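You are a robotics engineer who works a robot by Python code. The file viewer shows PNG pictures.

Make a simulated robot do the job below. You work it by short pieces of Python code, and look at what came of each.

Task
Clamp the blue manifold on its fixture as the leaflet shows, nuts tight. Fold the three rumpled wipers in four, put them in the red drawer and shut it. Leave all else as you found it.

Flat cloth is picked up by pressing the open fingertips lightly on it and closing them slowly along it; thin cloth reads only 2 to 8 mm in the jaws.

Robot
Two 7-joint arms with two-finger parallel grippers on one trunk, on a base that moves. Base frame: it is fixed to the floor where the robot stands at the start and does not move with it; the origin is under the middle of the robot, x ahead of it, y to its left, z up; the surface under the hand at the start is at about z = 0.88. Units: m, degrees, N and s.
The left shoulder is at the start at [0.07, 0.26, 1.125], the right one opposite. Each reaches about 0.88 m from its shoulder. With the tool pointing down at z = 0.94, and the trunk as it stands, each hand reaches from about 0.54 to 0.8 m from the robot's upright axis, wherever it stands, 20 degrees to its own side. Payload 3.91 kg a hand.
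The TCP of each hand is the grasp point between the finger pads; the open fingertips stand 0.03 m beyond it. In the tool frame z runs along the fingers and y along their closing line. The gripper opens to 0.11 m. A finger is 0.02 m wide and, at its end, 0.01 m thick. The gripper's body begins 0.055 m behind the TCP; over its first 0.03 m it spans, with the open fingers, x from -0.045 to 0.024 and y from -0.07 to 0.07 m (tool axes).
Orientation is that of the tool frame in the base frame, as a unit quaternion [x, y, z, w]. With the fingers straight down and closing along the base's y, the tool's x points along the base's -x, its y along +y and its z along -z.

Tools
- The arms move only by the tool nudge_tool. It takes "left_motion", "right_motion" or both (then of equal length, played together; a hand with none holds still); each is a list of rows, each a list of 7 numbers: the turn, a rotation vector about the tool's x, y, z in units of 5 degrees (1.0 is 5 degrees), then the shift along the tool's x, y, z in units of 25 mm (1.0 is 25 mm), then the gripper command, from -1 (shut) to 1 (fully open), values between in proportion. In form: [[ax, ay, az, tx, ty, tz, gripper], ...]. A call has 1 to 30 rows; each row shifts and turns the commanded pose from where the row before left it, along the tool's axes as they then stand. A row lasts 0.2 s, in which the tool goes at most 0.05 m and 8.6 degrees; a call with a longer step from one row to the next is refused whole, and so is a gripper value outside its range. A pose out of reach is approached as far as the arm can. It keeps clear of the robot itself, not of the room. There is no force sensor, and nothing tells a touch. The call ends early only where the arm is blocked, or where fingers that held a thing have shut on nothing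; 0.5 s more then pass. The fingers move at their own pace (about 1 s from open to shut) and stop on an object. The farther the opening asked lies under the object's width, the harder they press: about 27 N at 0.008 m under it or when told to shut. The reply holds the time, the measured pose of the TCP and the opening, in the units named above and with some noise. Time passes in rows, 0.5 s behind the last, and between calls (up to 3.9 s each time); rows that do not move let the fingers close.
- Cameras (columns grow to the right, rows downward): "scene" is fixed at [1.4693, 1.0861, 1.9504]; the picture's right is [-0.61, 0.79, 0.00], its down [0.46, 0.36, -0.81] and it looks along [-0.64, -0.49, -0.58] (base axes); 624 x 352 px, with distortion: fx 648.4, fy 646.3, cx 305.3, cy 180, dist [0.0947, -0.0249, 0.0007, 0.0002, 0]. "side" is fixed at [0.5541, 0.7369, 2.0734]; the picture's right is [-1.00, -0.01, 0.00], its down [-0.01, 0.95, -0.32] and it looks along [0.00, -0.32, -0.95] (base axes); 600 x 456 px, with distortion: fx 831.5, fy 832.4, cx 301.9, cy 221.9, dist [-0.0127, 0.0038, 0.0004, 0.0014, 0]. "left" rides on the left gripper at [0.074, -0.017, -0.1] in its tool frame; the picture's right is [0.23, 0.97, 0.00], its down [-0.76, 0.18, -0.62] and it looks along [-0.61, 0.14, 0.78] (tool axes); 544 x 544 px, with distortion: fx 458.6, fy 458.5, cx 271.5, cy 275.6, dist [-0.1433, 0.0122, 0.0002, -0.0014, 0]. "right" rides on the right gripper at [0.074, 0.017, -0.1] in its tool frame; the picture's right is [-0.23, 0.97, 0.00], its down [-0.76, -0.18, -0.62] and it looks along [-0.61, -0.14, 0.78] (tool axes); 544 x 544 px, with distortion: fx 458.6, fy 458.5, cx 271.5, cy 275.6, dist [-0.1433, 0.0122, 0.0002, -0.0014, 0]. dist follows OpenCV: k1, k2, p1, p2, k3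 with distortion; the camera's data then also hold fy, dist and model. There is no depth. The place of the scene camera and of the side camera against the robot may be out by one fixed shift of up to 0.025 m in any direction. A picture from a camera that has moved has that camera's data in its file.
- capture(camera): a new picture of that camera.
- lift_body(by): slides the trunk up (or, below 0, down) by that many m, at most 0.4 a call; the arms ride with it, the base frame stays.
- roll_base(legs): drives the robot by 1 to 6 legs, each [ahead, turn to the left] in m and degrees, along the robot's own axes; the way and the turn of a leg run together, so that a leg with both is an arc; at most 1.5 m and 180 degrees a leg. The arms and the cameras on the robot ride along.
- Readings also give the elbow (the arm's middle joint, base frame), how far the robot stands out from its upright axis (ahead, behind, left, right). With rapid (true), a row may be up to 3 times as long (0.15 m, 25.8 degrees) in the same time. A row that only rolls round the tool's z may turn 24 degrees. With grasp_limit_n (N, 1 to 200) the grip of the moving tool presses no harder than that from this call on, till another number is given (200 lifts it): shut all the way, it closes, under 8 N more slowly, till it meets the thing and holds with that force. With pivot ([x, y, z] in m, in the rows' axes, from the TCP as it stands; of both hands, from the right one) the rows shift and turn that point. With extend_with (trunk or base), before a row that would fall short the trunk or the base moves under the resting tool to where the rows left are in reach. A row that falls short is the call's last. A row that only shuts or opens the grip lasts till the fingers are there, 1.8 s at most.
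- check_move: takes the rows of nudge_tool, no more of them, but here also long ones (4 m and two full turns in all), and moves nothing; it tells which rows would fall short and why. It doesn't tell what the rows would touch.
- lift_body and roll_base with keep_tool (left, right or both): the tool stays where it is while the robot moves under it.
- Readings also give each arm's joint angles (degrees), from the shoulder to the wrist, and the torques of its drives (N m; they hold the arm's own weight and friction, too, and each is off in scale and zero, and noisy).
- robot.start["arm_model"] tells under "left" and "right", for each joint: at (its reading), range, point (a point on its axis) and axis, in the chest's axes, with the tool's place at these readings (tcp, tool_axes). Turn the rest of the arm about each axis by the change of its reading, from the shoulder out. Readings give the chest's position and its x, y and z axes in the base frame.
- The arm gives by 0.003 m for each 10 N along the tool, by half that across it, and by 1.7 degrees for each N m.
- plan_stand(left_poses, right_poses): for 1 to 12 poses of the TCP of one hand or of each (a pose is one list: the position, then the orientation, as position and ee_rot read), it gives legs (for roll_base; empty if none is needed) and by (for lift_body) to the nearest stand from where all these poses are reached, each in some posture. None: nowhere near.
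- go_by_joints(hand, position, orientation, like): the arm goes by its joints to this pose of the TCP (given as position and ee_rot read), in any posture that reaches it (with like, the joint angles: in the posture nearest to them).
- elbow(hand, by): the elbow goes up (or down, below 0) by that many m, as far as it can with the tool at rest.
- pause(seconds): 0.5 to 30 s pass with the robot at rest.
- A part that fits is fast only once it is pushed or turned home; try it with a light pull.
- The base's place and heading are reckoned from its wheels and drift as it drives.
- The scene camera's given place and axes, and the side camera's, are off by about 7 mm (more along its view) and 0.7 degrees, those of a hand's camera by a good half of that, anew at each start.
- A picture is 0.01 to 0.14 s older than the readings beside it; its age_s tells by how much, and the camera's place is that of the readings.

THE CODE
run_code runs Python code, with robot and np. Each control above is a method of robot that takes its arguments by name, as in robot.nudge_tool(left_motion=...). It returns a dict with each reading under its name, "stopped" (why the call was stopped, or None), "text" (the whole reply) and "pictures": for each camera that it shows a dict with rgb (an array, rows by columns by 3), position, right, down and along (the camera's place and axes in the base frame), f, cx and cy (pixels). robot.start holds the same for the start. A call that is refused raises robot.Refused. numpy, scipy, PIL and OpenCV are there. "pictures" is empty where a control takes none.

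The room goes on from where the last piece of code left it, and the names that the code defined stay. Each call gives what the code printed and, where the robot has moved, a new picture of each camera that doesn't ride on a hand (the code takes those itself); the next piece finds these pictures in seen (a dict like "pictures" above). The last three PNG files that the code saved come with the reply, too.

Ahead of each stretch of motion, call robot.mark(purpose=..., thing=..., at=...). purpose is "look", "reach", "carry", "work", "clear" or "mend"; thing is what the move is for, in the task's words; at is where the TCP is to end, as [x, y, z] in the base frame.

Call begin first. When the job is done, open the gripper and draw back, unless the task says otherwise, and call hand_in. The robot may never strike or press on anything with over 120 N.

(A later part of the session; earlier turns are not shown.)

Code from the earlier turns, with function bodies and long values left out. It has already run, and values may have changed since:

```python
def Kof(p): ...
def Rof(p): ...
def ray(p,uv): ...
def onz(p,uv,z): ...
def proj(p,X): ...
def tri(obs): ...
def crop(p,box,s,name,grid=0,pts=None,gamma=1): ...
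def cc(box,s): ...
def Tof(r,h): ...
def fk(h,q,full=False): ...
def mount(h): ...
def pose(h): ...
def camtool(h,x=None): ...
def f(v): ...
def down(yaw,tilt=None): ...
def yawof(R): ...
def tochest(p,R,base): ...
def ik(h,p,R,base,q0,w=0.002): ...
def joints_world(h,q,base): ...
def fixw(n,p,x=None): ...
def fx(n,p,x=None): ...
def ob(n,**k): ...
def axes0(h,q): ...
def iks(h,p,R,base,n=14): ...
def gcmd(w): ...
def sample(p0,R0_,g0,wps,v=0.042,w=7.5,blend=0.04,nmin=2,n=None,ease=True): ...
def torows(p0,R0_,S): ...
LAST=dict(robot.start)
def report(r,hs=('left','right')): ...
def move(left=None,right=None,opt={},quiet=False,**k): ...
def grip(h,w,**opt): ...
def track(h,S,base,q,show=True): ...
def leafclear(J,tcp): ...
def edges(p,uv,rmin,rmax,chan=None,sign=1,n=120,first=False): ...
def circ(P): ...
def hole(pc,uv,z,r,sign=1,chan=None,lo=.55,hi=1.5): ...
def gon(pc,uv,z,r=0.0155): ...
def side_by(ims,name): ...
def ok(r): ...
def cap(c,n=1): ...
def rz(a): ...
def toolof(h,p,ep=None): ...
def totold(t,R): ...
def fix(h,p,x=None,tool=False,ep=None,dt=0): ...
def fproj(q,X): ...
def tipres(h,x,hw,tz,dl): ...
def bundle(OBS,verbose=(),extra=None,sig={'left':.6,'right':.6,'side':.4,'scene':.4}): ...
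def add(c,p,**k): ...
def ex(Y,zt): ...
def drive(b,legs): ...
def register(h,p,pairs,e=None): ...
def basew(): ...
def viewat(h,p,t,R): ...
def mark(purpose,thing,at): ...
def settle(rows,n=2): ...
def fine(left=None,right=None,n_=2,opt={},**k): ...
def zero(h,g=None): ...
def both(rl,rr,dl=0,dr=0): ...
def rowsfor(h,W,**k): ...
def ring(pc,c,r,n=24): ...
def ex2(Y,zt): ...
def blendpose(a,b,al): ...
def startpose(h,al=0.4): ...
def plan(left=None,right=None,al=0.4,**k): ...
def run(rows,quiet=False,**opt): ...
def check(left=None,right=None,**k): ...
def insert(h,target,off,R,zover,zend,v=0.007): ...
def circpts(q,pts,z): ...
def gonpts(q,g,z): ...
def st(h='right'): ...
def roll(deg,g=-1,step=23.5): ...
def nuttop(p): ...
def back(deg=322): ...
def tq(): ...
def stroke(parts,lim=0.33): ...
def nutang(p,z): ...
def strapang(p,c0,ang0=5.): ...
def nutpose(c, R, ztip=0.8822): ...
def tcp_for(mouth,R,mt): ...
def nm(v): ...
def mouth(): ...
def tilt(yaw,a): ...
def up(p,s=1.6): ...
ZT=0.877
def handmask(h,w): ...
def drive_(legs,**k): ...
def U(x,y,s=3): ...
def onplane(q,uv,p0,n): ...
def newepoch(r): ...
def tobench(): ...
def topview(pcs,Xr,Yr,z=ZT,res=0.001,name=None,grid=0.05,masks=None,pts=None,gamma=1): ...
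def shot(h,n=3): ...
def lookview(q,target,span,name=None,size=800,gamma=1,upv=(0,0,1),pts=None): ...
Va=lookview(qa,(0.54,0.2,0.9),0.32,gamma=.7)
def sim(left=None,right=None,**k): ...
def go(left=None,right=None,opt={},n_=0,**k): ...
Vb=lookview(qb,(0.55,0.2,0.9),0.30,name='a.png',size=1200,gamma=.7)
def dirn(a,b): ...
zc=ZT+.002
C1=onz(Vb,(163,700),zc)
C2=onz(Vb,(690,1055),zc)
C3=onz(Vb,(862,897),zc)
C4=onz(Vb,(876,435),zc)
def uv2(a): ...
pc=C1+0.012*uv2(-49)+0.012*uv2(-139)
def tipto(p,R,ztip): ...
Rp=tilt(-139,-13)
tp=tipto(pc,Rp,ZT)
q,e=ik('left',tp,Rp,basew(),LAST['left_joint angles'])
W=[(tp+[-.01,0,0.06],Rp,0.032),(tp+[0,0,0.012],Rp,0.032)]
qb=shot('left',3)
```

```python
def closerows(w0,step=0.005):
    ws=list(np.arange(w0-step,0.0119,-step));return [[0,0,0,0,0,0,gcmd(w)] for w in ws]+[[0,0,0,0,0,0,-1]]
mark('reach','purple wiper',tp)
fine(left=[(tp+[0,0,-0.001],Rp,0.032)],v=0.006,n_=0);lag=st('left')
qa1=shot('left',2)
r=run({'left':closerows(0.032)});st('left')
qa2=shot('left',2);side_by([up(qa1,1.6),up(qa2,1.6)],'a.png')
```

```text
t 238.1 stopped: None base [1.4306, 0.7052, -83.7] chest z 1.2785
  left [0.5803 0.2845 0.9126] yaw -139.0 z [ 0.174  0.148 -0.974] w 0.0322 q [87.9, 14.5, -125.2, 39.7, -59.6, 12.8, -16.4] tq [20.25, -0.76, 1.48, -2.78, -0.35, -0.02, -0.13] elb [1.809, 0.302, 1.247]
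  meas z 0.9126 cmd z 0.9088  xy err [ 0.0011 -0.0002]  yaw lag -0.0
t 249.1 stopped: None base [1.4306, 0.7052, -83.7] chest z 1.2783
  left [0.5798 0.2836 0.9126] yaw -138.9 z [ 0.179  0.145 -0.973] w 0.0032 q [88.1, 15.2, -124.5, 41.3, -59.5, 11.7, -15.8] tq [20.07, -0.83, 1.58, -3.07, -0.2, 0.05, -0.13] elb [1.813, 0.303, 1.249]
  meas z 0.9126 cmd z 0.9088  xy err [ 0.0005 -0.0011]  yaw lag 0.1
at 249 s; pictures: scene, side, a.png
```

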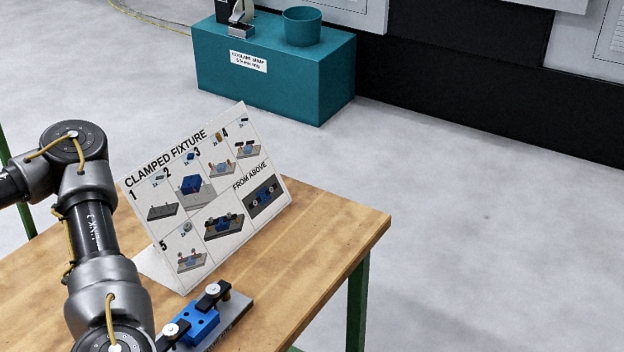

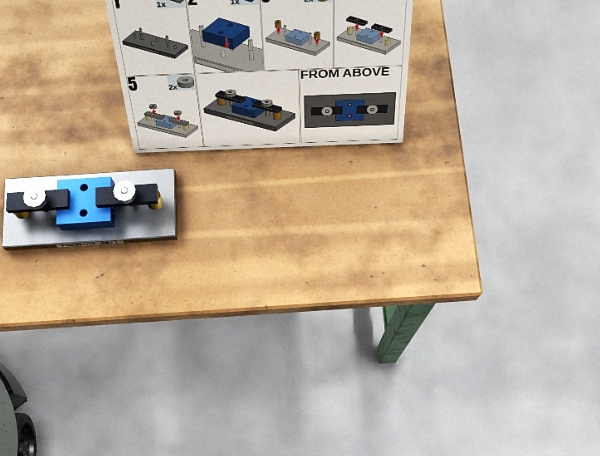

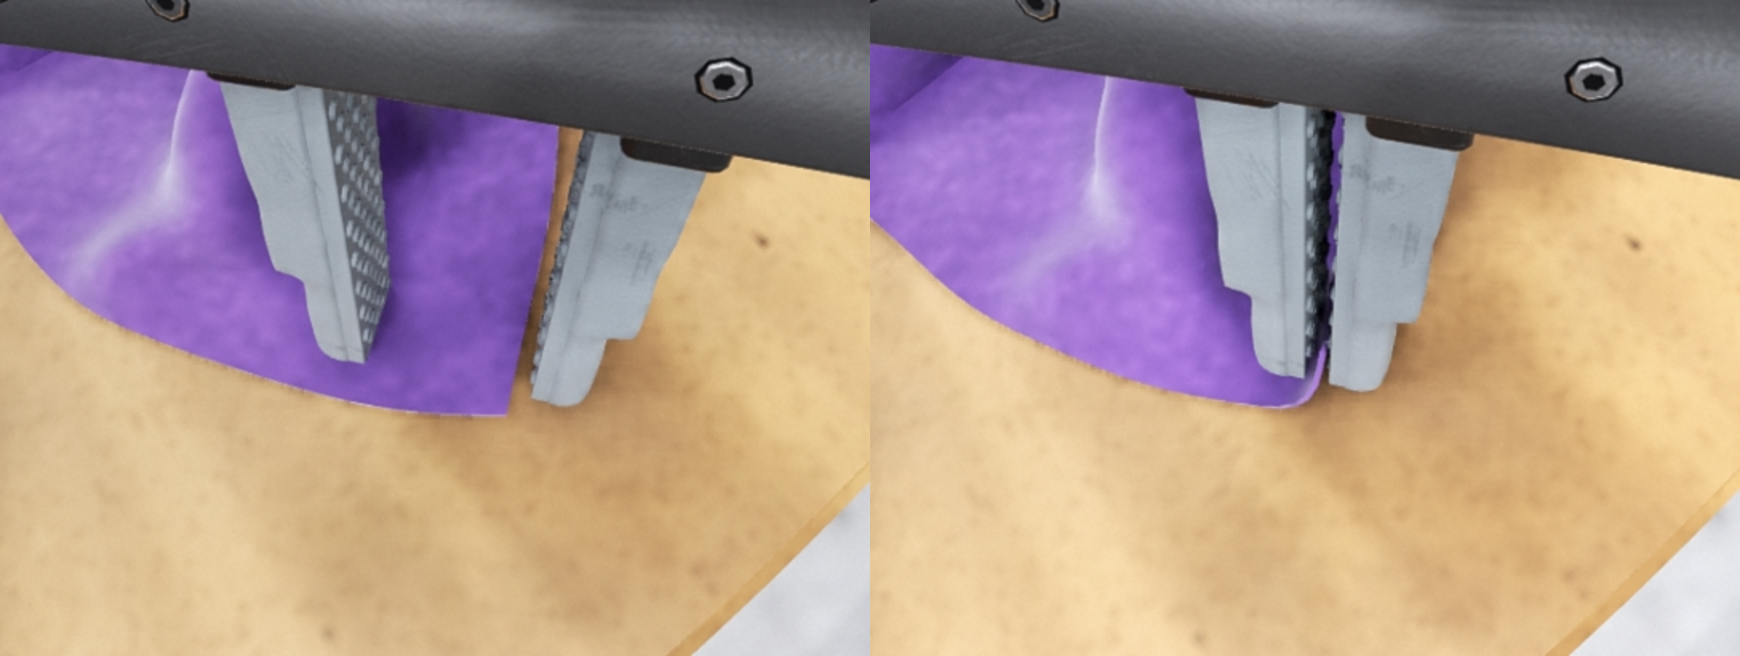

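```python
def closerows(w0,step=0.005):
    ws=list(np.arange(w0-step,0.0119,-step))+[0,0,0,0];return [[0,0,0,0,0,0.004*(-1)**i,gcmd(w)] for i,w in enumerate(ws)]+[[0,0,0,0,0,0,-1]]
t,R=pose('left')
W=[(t+[-0.012,-0.008,0.07],None,0),((0.42,0.19,1.33),down(-90,tilt=[0,-20,0]),0)]
sim(W);mark('work','purple wiper',W[-1][0]);go(W,n_=2,al=0)
qa=shot('right',3);qb=shot('left',3);side_by([up(qa,1.7),up(qb,1.5)],'a.png')
```

```text
left 13 rows; end q [ 138.   30. -108.   97.  -84.   24.   64.] max err 0.00 elbow [0.17 0.37 1.53]
t 252.4 stopped: None base [1.4306, 0.7052, -83.7] chest z 1.279
  left [0.4214 0.191  1.3295] yaw -89.9 z [ 0.337 -0.    -0.941] w 0.0029 q [144.8, 27.3, -119.9, 98.4, -73.1, 28.7, 66.9] tq [14.86, -4.55, 4.47, -6.08, 0.17, -0.37, -0.21] elb [1.871, 0.468, 1.555]
at 256 s; pictures: scene, side, a.png
```

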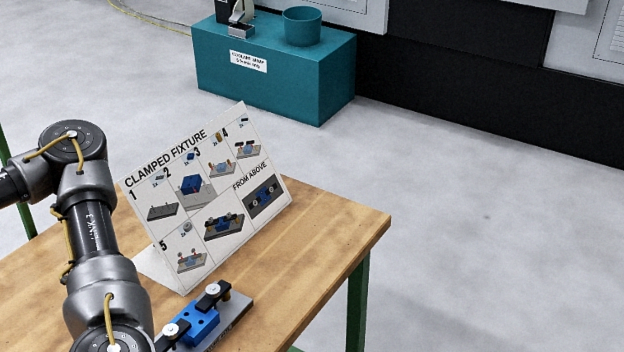

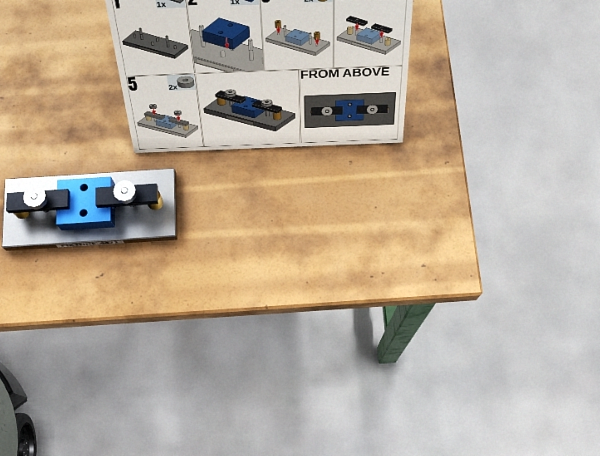

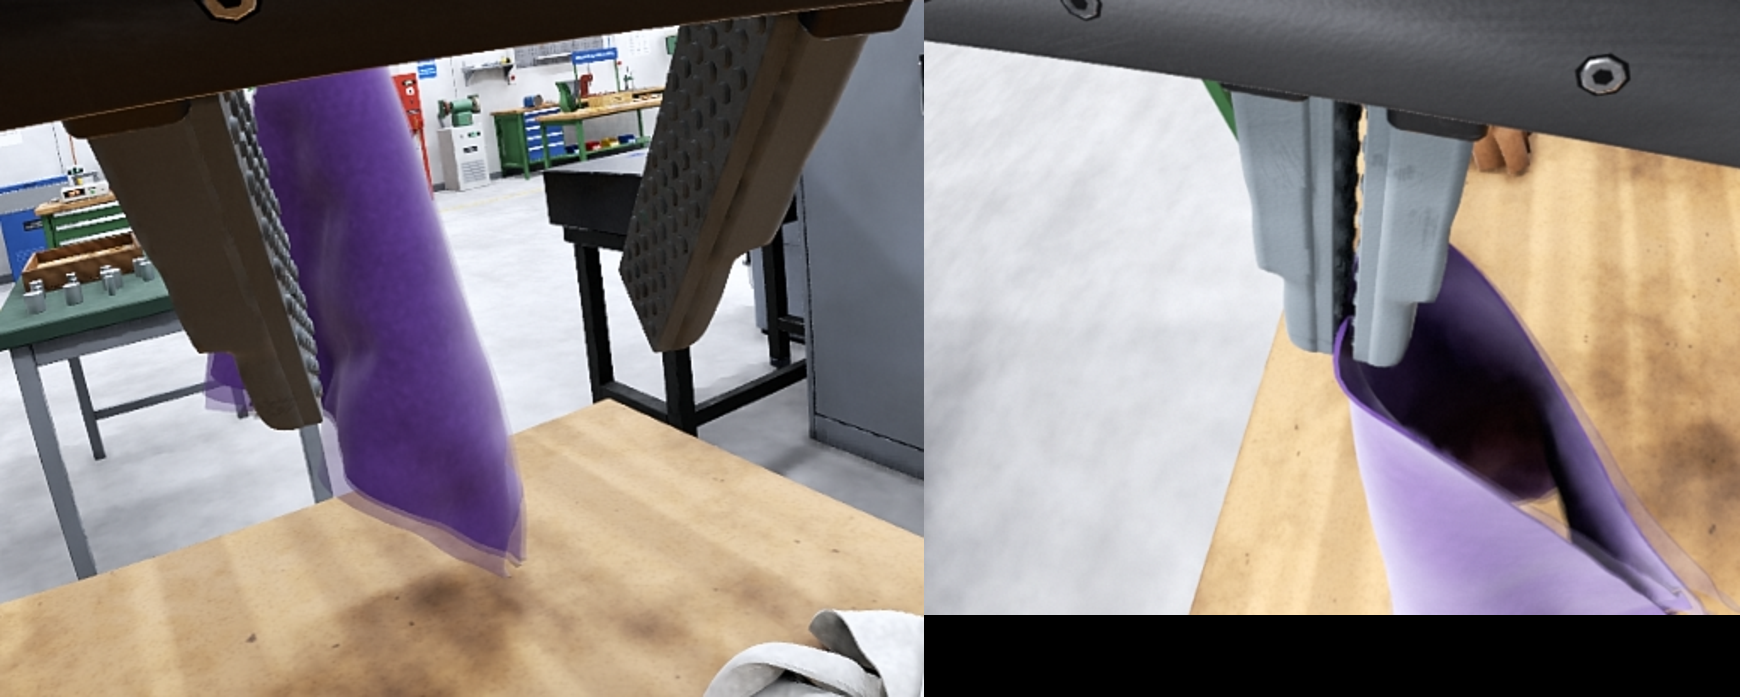

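```python
qa=shot('right',1); qb=shot('left',1)
print(qa.keys())
from PIL import Image
Image.fromarray(np.uint8(up(qa,1.6))).save('a.png') if not hasattr(up(qa,1.6),'save') else up(qa,1.6).save('a.png')
Image.fromarray(np.uint8(up(qb,1.6))).save('b.png') if not hasattr(up(qb,1.6),'save') else up(qb,1.6).save('b.png')
```

```text
dict_keys(['position', 'right', 'down', 'along', 'f', 'cx', 'cy', 'fy', 'dist', 'model', 'age_s', 'rgb', 'ep', '_t', 'mask'])
at 258 s; pictures: a.png, b.png
```

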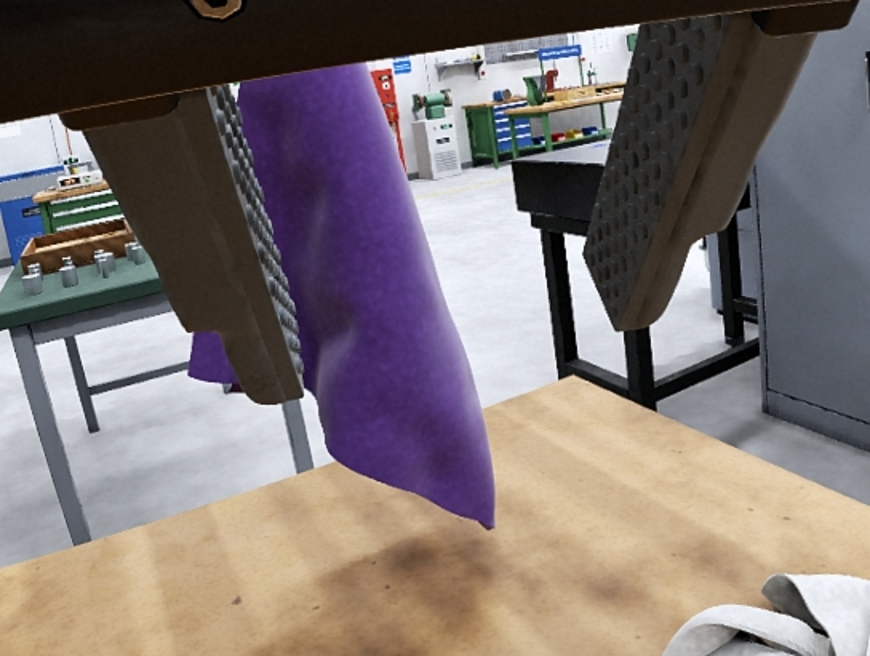

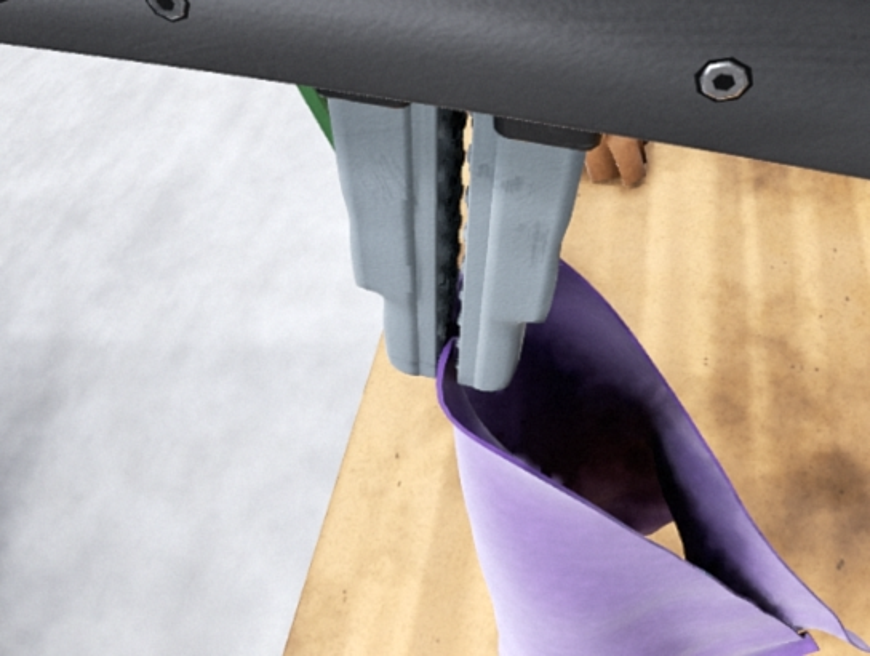

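```python
qa=shot('right',2); qb=shot('left',2)
print(qa['position'],qb['position'])
Va=lookview(qa,(0.33,0.2,1.06),0.30,'a.png',size=900,gamma=0.75)
Vb=lookview(qb,(0.36,0.2,1.1),0.35,'b.png',size=900,gamma=0.7)
Image.fromarray(qb['rgb'][::-1,::-1]).resize((900,900)).save('c.png')
```

```text
[ 0.2961 -0.2388  1.1915] [0.3758 0.2641 1.42  ]
(p0, R0_, g0, wps, v=0.042, w=7.5, blend=0.04, nmin=2, n=None, ease=True)
at 258 s; pictures: a.png, b.png, c.png
```

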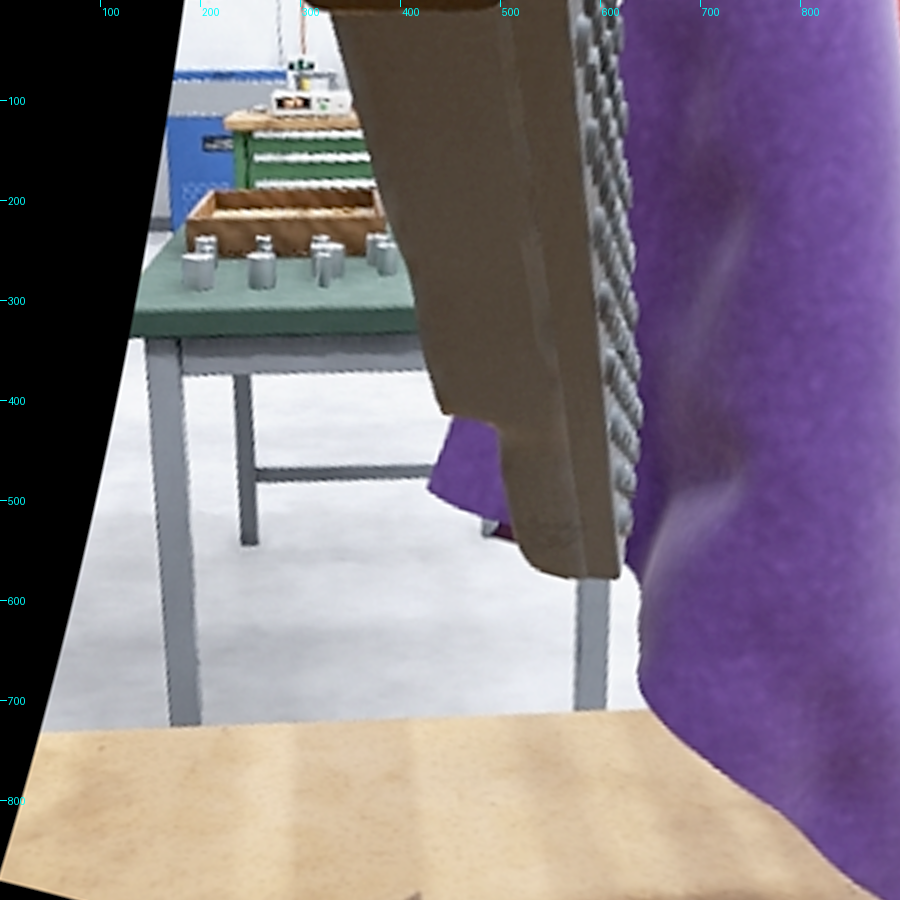

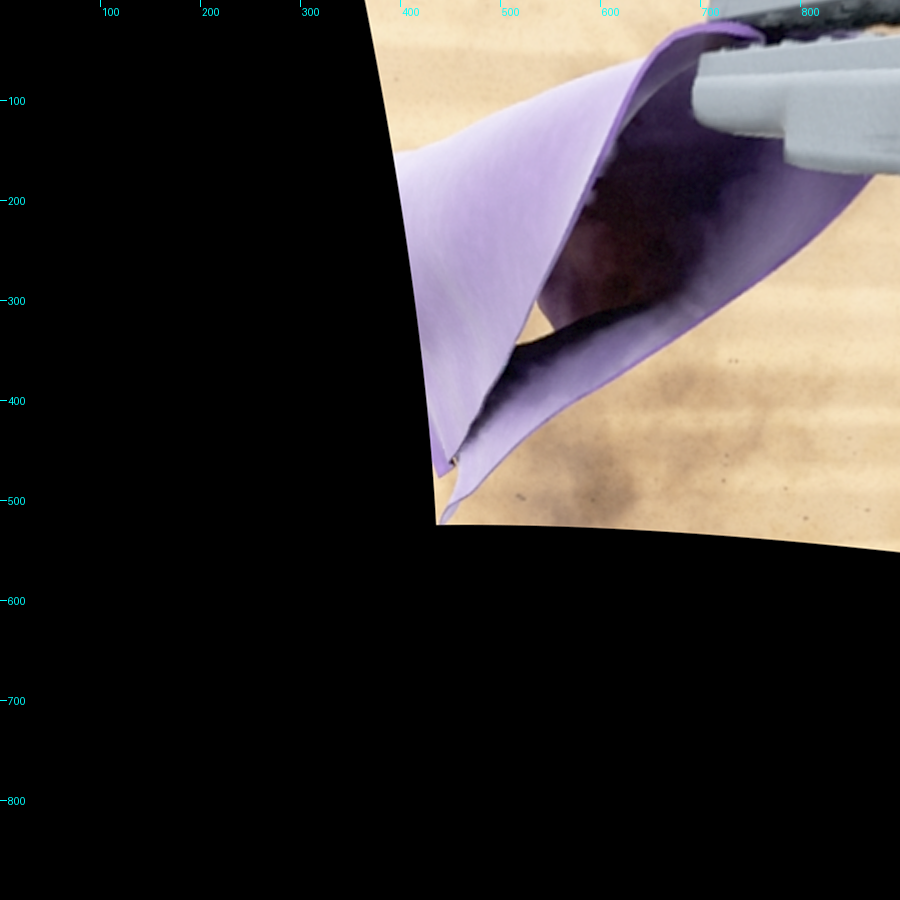

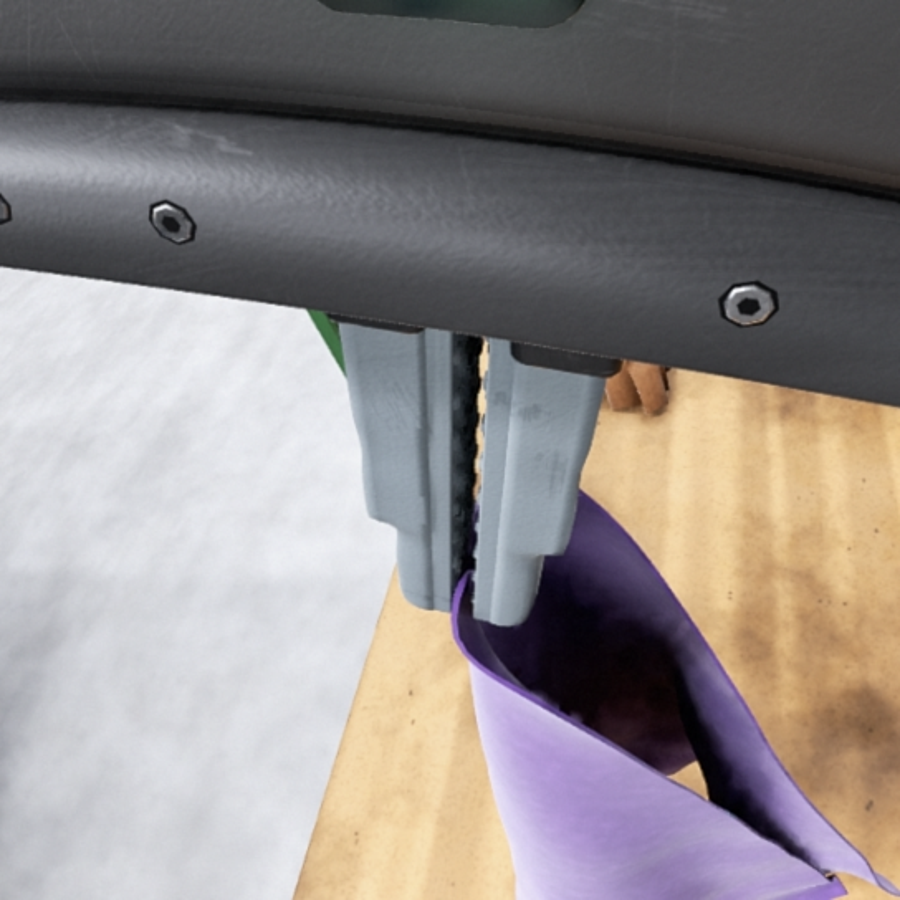

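```python
C1,e=tri([(Va,(428,488)),(Vb,(440,524))]);print(C1,e)
C2,e=tri([(Va,(492,530)),(Vb,(440,476))]);print(C2,e)
t,R=pose('left');tip=t+R[:,2]*0.025;print(tip,np.linalg.norm(C1-tip),np.linalg.norm(C2-tip))
Va2=lookview(qa,(0.42,0.2,1.0),0.40,'a.png',size=900,gamma=0.75)
# flap edge direction
for uv in [(470,495),(520,445),(600,385),(700,320),(800,245),(870,180)]:
    print(uv,[onz(Vb,uv,z).round(3) for z in (1.08,1.12,1.16,1.2,1.25,1.29)])
```

```text
[0.3231 0.1944 1.0486] [0.0009, 0.0009]
[0.344  0.1917 1.0343] [0.0006, 0.0006]
[0.43   0.1907 1.3059] 0.2786690873115472 0.2849415999113305
(470, 495) [array([0.34 , 0.188, 1.08 ]), array([0.344, 0.197, 1.12 ]), array([0.349, 0.206, 1.16 ]), array([0.353, 0.215, 1.2  ]), array([0.358, 0.226, 1.25 ]), array([0.362, 0.235, 1.29 ])]
(520, 445) [array([0.361, 0.166, 1.08 ]), array([0.363, 0.178, 1.12 ]), array([0.364, 0.189, 1.16 ]), array([0.366, 0.201, 1.2  ]), array([0.368, 0.215, 1.25 ]), array([0.37 , 0.227, 1.29 ])]
(600, 385) [array([0.386, 0.131, 1.08 ]), array([0.385, 0.146, 1.12 ]), array([0.384, 0.162, 1.16 ]), array([0.383, 0.178, 1.2  ]), array([0.381, 0.197, 1.25 ]), array([0.38 , 0.213, 1.29 ])]
(700, 320) [array([0.415, 0.085, 1.08 ]), array([0.41 , 0.106, 1.12 ]), array([0.406, 0.127, 1.16 ]), array([0.401, 0.148, 1.2  ]), array([0.395, 0.174, 1.25 ]), array([0.391, 0.196, 1.29 ])]
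(800, 245) [array([0.449, 0.037, 1.08 ]), array([0.44 , 0.064, 1.12 ]), array([0.432, 0.091, 1.16 ]), array([0.423, 0.117, 1.2  ]), array([0.412, 0.151, 1.25 ]), array([0.404, 0.177, 1.29 ])]
(870, 180) [array([0.479, 0.003, 1.08 ]), array([0.467, 0.033, 1.12 ]), array([0.455, 0.064, 1.16 ]), array([0.443, 0.095, 1.2  ]), array([0.428, 0.133, 1.25 ]), array([0.415, 0.164, 1.29 ])]
at 258 s; pictures: a.png
```

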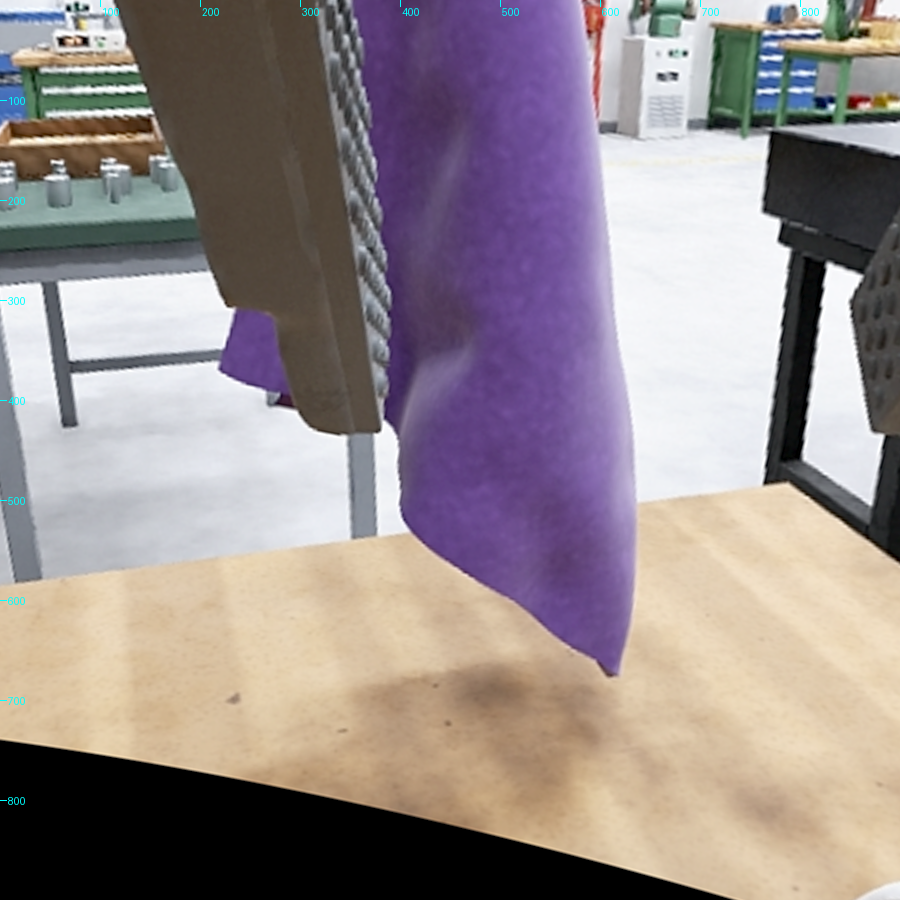

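```python
tL,RL=pose('left');tipL=tL+RL[:,2]*0.025
def cand(rot,tip,a=75):
    Z=rz(np.radians(rot));R2=Z@RL;t2=np.array(tip)-R2[:,2]*0.025
    c=np.array(tip)+Z@(C1-tipL);Rg=tilt(-18+rot,a)
    g=c-Rg[:,0]*0.012+Rg[:,2]*(0.016-0.0315)
    return t2,R2,c,g,Rg
for rot,tip in [(55,(0.485,0.135,1.34)),(65,(0.46,0.135,1.34)),(45,(0.50,0.135,1.34)),(75,(0.44,0.15,1.33))]:
    t2,R2,c,g,Rg=cand(rot,tip);print(rot,tip,c.round(3))
    sim([(t2,R2,0)],[(g-Rg[:,2]*0.11,Rg,0.03),(g,Rg,0.03)])
```

```text
55 (0.485, 0.135, 1.34) [0.421 0.05  1.083]
left 11 rows; end q [ 140.   -7. -143.   57.  -84.   52.   95.] max err 0.00 elbow [0.2  0.14 1.55]
right 11 rows; end q [ 116.  -12. -144.  115.    4.  -68.  148.] max err 0.03 elbow [ 0.28 -0.22  1.42]
65 (0.46, 0.135, 1.34) [0.412 0.04  1.083]
left 11 rows; end q [ 143.   -8. -145.   62.  -84.   55.  106.] max err 0.00 elbow [0.19 0.14 1.56]
right 11 rows; end q [ 62.  20. -82. 117.  -4. -52.  70.] max err 0.00 elbow [ 0.27 -0.41  1.11]
45 (0.5, 0.135, 1.34) [0.422 0.062 1.083]
left 12 rows; end q [ 139.   -5. -139.   56.  -84.   48.   86.] max err 0.00 elbow [0.2  0.16 1.55]
right 12 rows; end q [  78.    5. -109.  112.   30.  -79.   71.] max err 1.81 elbow [ 0.32 -0.32  1.19]
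75 (0.44, 0.15, 1.33) [0.409 0.048 1.073]
left 12 rows; end q [ 144.   -6. -144.   68.  -84.   55.  118.] max err 0.00 elbow [0.18 0.15 1.57]
right 12 rows; end q [ 69.  22. -89. 114.  -4. -38.  75.] max err 0.00 elbow [ 0.28 -0.43  1.15]
at 258 s; pictures: none, as the robot has not moved
```

```python
t2,R2,c,g,Rg=cand(65,(0.45,0.145,1.33));print(c,g)
mark('reach','purple wiper',g)
go([(t2,R2,0)],[(g-Rg[:,2]*0.11,Rg,0.034)],w=5.5,v=0.03)
robot.pause(seconds=2)
qa=shot('right',1); qb=shot('left',1)
Va=lookview(qa,c,0.22,'a.png',size=900,gamma=0.75,pts=[c])
Image.fromarray(qb['rgb'][::-1,::-1]).resize((900,900)).save('c.png')
```

```text
[0.4015 0.0497 1.0727] [0.3934 0.041  1.0883]
t 261.9 stopped: None base [1.4306, 0.7052, -83.7] chest z 1.2787
  left [0.4478 0.1376 1.3537] yaw -25.0 z [ 0.143  0.302 -0.943] w 0.0029 q [145.9, -4.8, -144.3, 71.3, -76.8, 53.8, 114.7] tq [16.75, 2.76, -0.16, -7.57, -0.44, -0.3, -0.19] elb [1.675, 0.429, 1.576]
  right [ 0.3214 -0.0365  1.1179] yaw 47.2 z [ 0.654  0.71  -0.262] w 0.0333 q [57.0, 29.6, -78.0, 138.3, -7.8, -63.1, 70.2] tq [15.0, -1.69, 6.81, 3.96, 1.53, 0.28, 0.06] elb [1.054, 0.3, 1.097]
at 266 s; pictures: scene, side, a.png, c.png
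```

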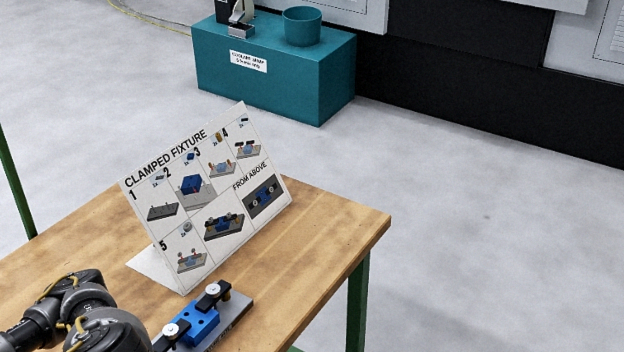

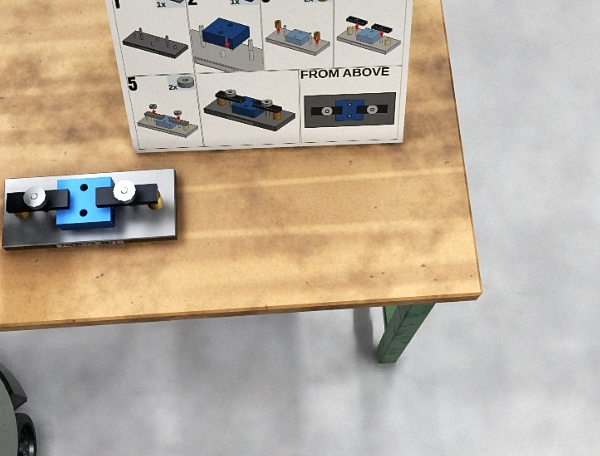

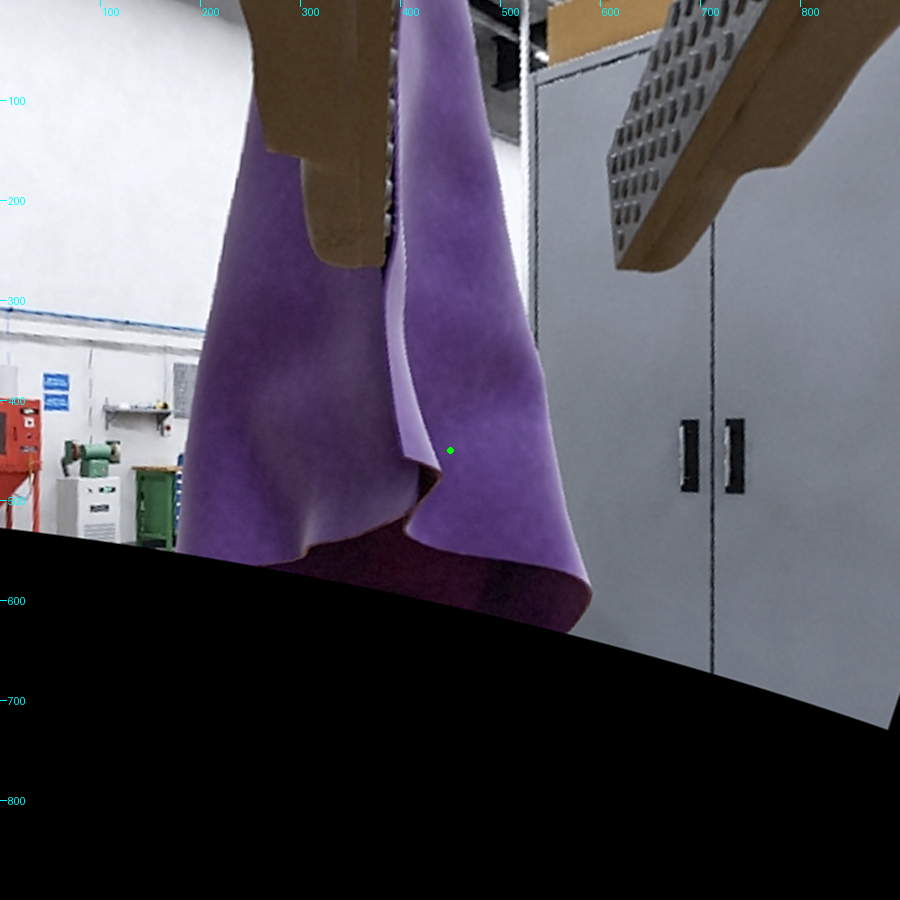

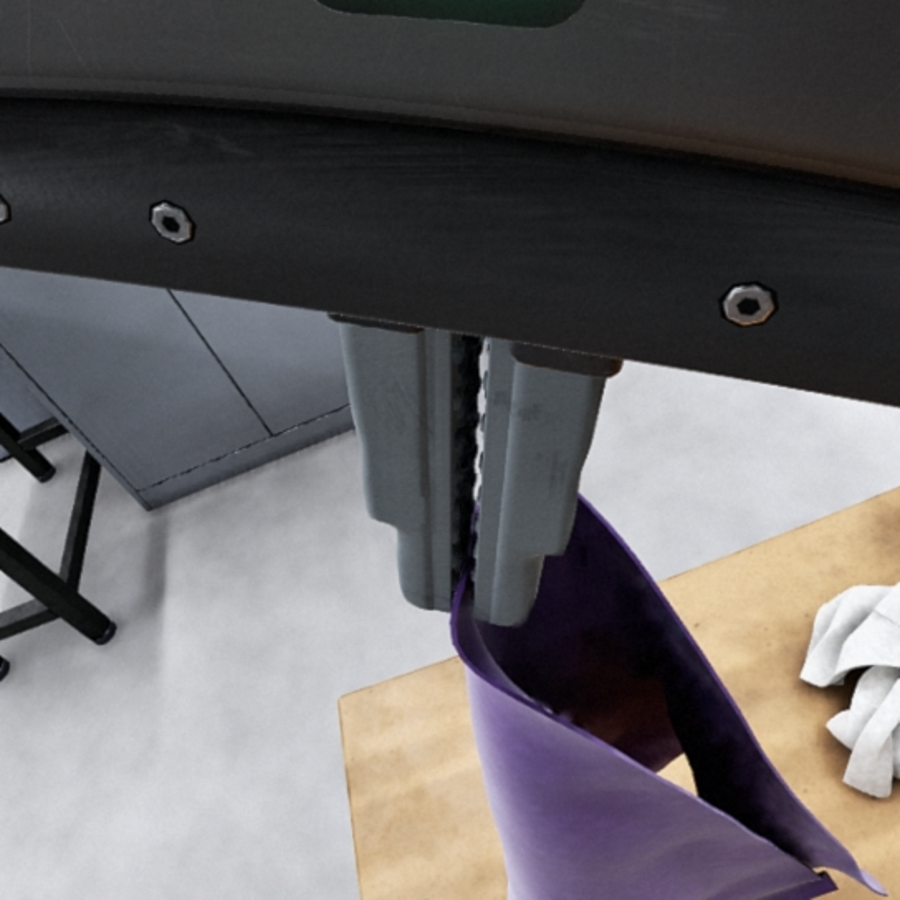

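```python
def Cc(x,y): return (543-(x+0.5)*544/900+0.5,543-(y+0.5)*544/900+0.5)
C,e=tri([(Va,(403,458)),(qb,Cc(885,893))]);print(C,e)
ims=[]
for i in range(3):
    q=shot('right',1);ims.append(lookview(q,C,0.10,size=450,gamma=0.7,pts=[C])['im'])
qb=shot('left',1);ims.append(lookview(qb,C,0.10,size=450,gamma=0.7,pts=[C])['im'])
W=Image.new('RGB',(900,900))
for i,m in enumerate(ims): W.paste(m,(450*(i%2),450*(i//2)))
W.save('a.png')
```

```text
[0.4018 0.0585 1.0719] [0.0055, 0.0055]
at 266 s; pictures: a.png
```

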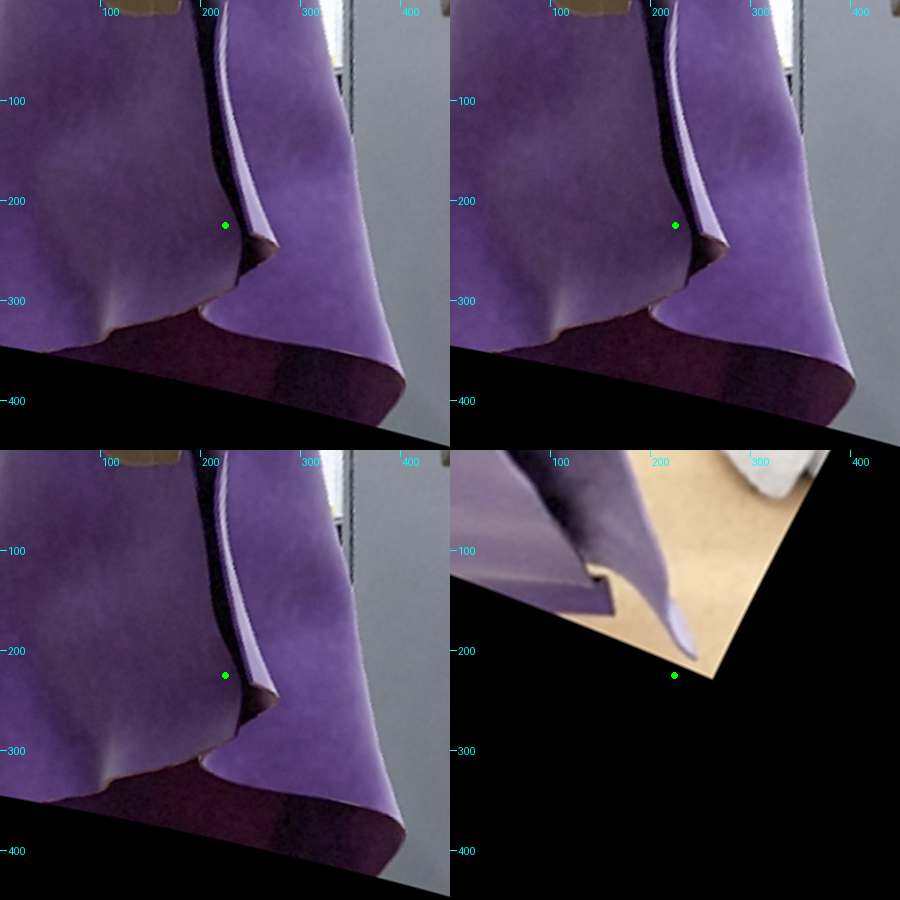

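```python
V1=lookview(q,C,0.10,size=450);V2=lookview(qb,C,0.10,size=450)
Cn,e=tri([(V1,(251,234)),(V2,(245,208))]);print(Cn,e)
Cb,e=tri([(V1,(238,286)),(V2,(162,163))]);print('other',Cb,e)
tr,Rr=pose('right');print('in tool frame',(Cn-tr)@Rr,(Cb-tr)@Rr)
g=Cn-Rr[:,0]*0.011+Rr[:,2]*(0.017-0.0315)
mark('reach','purple wiper',g)
go(None,[(g-Rr[:,2]*0.04,Rr,0.028),(g,Rr,0.026)],v=0.025)
qa=shot('right',1); qb=shot('left',1)
side_=Image.new('RGB',(1200,600));side_.paste(lookview(qa,Cn,0.10,size=600,gamma=0.7,pts=[Cn])['im'],(0,0));side_.paste(lookview(qb,Cn,0.10,size=600,gamma=0.7,pts=[Cn])['im'],(600,0));side_.save('a.png')
```

```text
[0.4057 0.0538 1.0699] [0.0003, 0.0003]
other [0.4178 0.0701 1.0569] [0.0005, 0.0005]
in tool frame [ 0.0139 -0.0006  0.1318] [0.0212 0.0015 0.1547]
t 268.1 stopped: None base [1.4306, 0.7052, -83.7] chest z 1.2786
  right [0.398  0.0457 1.0847] yaw 47.2 z [ 0.654  0.709 -0.264] w 0.0273 q [55.2, 17.1, -76.5, 115.6, -4.6, -52.6, 62.5] tq [17.3, -3.48, 7.51, 4.62, 1.56, 0.46, 0.16] elb [1.133, 0.292, 1.073]
at 270 s; pictures: scene, side, a.png
```

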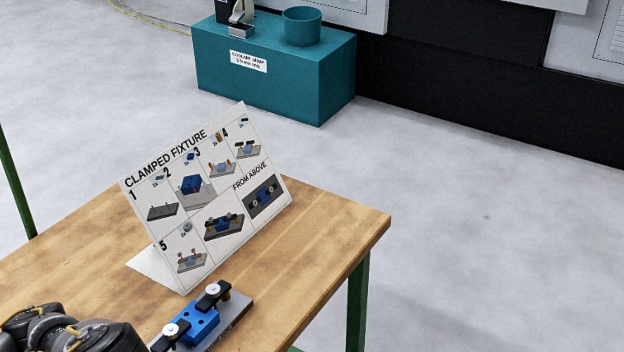

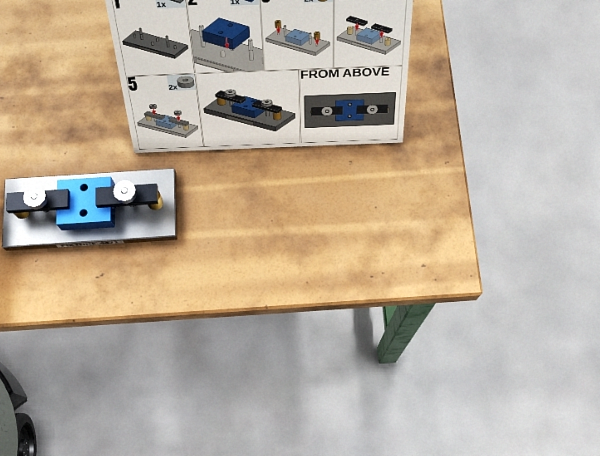

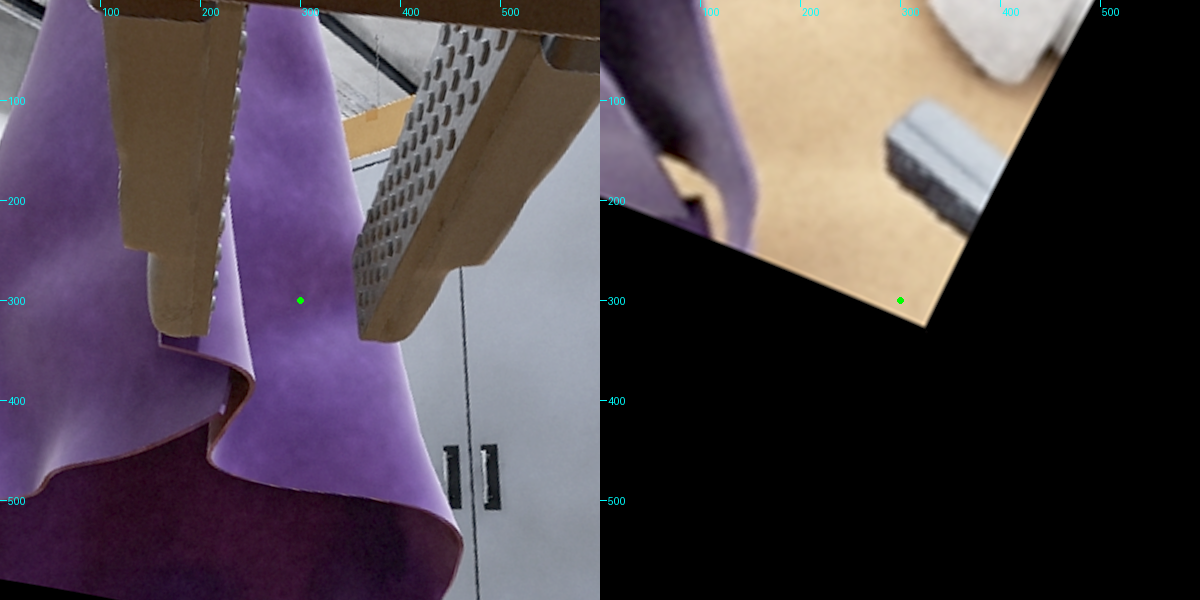

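```python
qa=shot('right',2); qb=shot('left',2)
Va=lookview(qa,Cn+[0,0,0.02],0.14,'a.png',size=900,gamma=0.7,pts=[Cn])
Vb=lookview(qb,Cn+[0.02,0.03,0.02],0.14,'b.png',size=700,gamma=0.7,pts=[Cn])
```

```text
at 271 s; pictures: a.png, b.png
```

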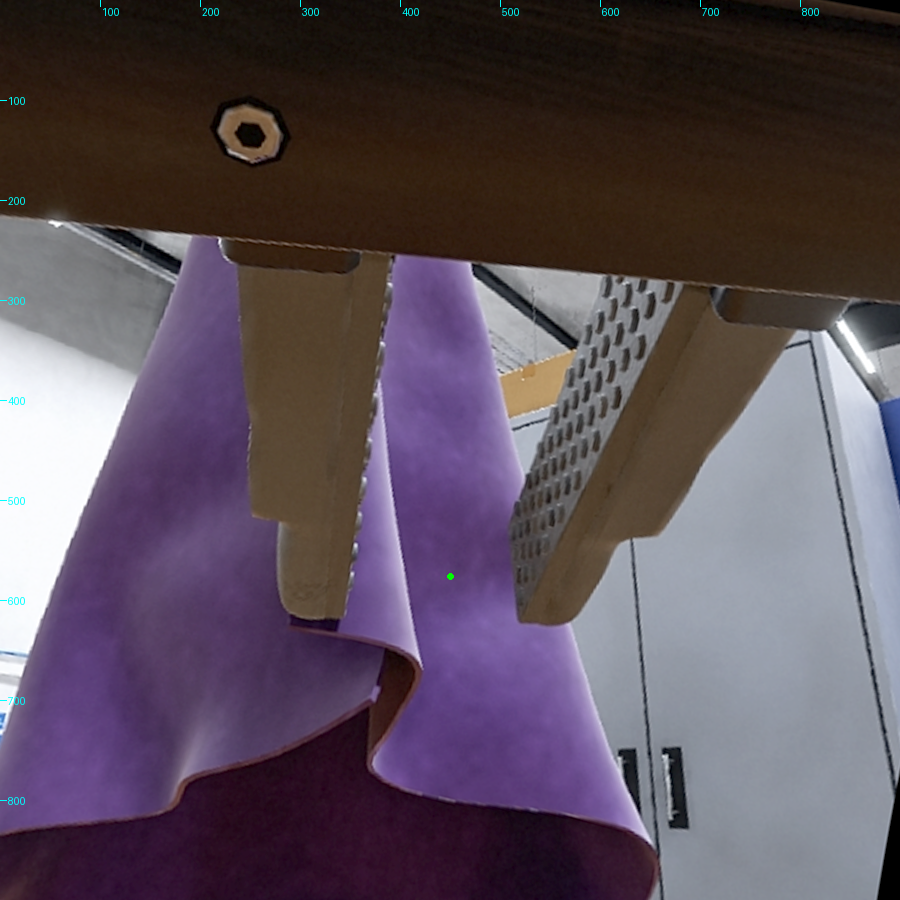

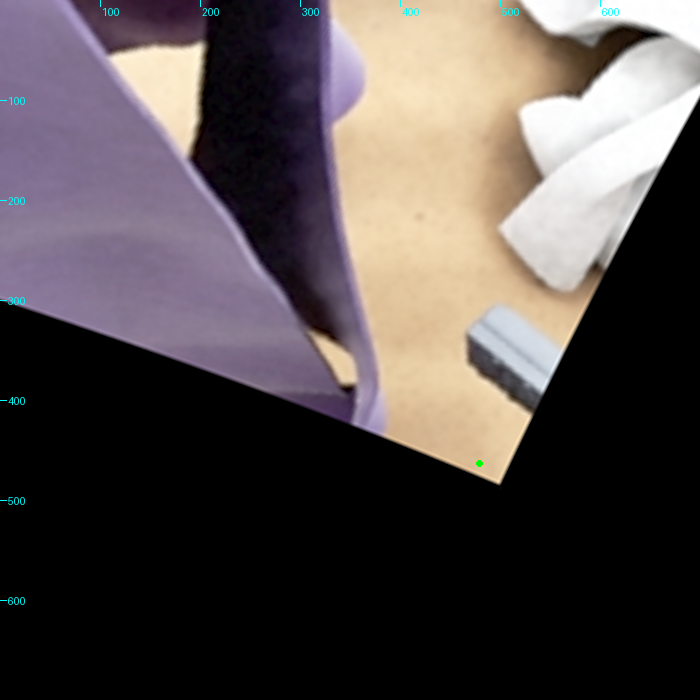

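```python
mark('mend','purple wiper',g-Rr[:,2]*0.035)
go(None,[(g-Rr[:,2]*0.035,Rr,0.046)],v=0.02)
robot.pause(seconds=1.5)
qa0=shot('right',1)
```

```text
t 271.7 stopped: None base [1.4306, 0.7052, -83.7] chest z 1.2786
  right [0.3754 0.0208 1.0935] yaw 47.2 z [ 0.653  0.71  -0.264] w 0.0461 q [54.5, 20.9, -75.8, 122.7, -5.9, -55.8, 63.8] tq [16.59, -3.31, 7.28, 4.22, 1.5, 0.45, 0.08] elb [1.108, 0.297, 1.073]
at 274 s; pictures: scene, side
```

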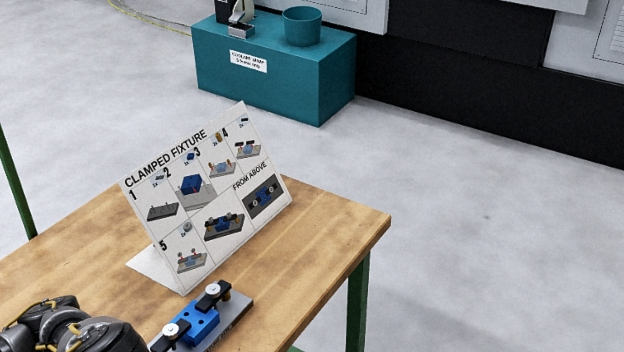

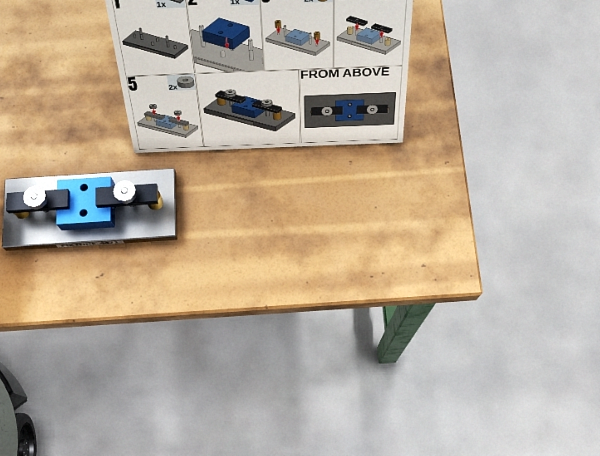

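```python
qa=shot('right',2); qb=shot('left',2)
V0=lookview(qa0,Cn,0.10,size=600,gamma=0.7,pts=[Cn]);V1=lookview(qa,Cn,0.10,size=600,gamma=0.7,pts=[Cn]);V2=lookview(qb,Cn,0.10,size=600,gamma=0.7,pts=[Cn])
def sheet(Vs,name,cols=2):
    ims=[v['im'] if isinstance(v,dict) else v for v in Vs];w=max(i.size[0] for i in ims);h=max(i.size[1] for i in ims);W=Image.new('RGB',(w*min(cols,len(ims)),h*((len(ims)+cols-1)//cols)))
    for i,m in enumerate(ims): W.paste(m,(w*(i%cols),h*(i//cols)))
    W.save(name)
sheet([V0,V1,V2],'a.png',3)
```

```text
at 274 s; pictures: a.png
```

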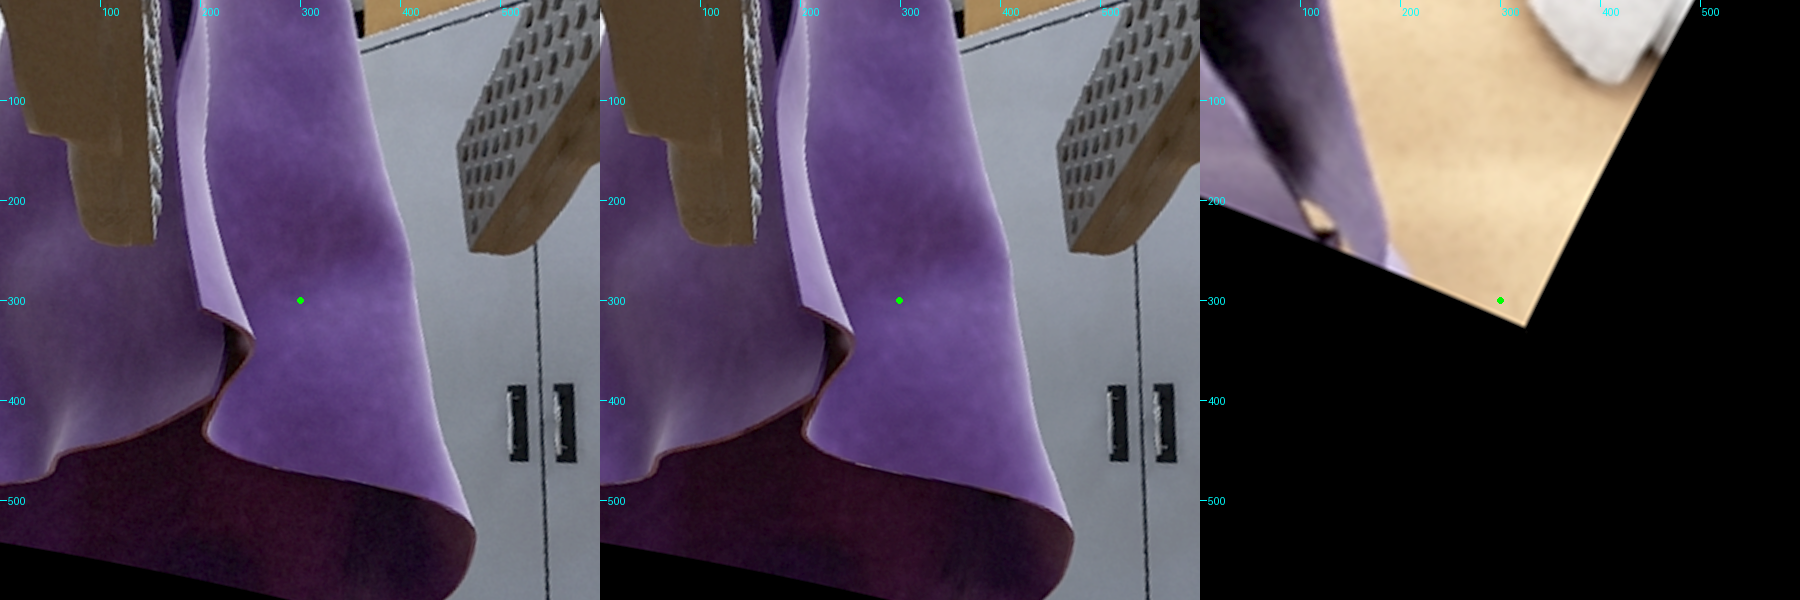

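```python
Vs=[]
for i in range(6):
    r=robot.pause(seconds=0.5);q=shot('right',1);Vs.append(lookview(q,Cn,0.08,size=400,gamma=0.7,pts=[Cn]));print(r.get('time'),q['_t'] if np.isscalar(q['_t']) else '')
sheet(Vs,'a.png',3)
```

```text
None 
None 
None 
None 
None 
None
at 279 s; pictures: scene, side, a.png
```

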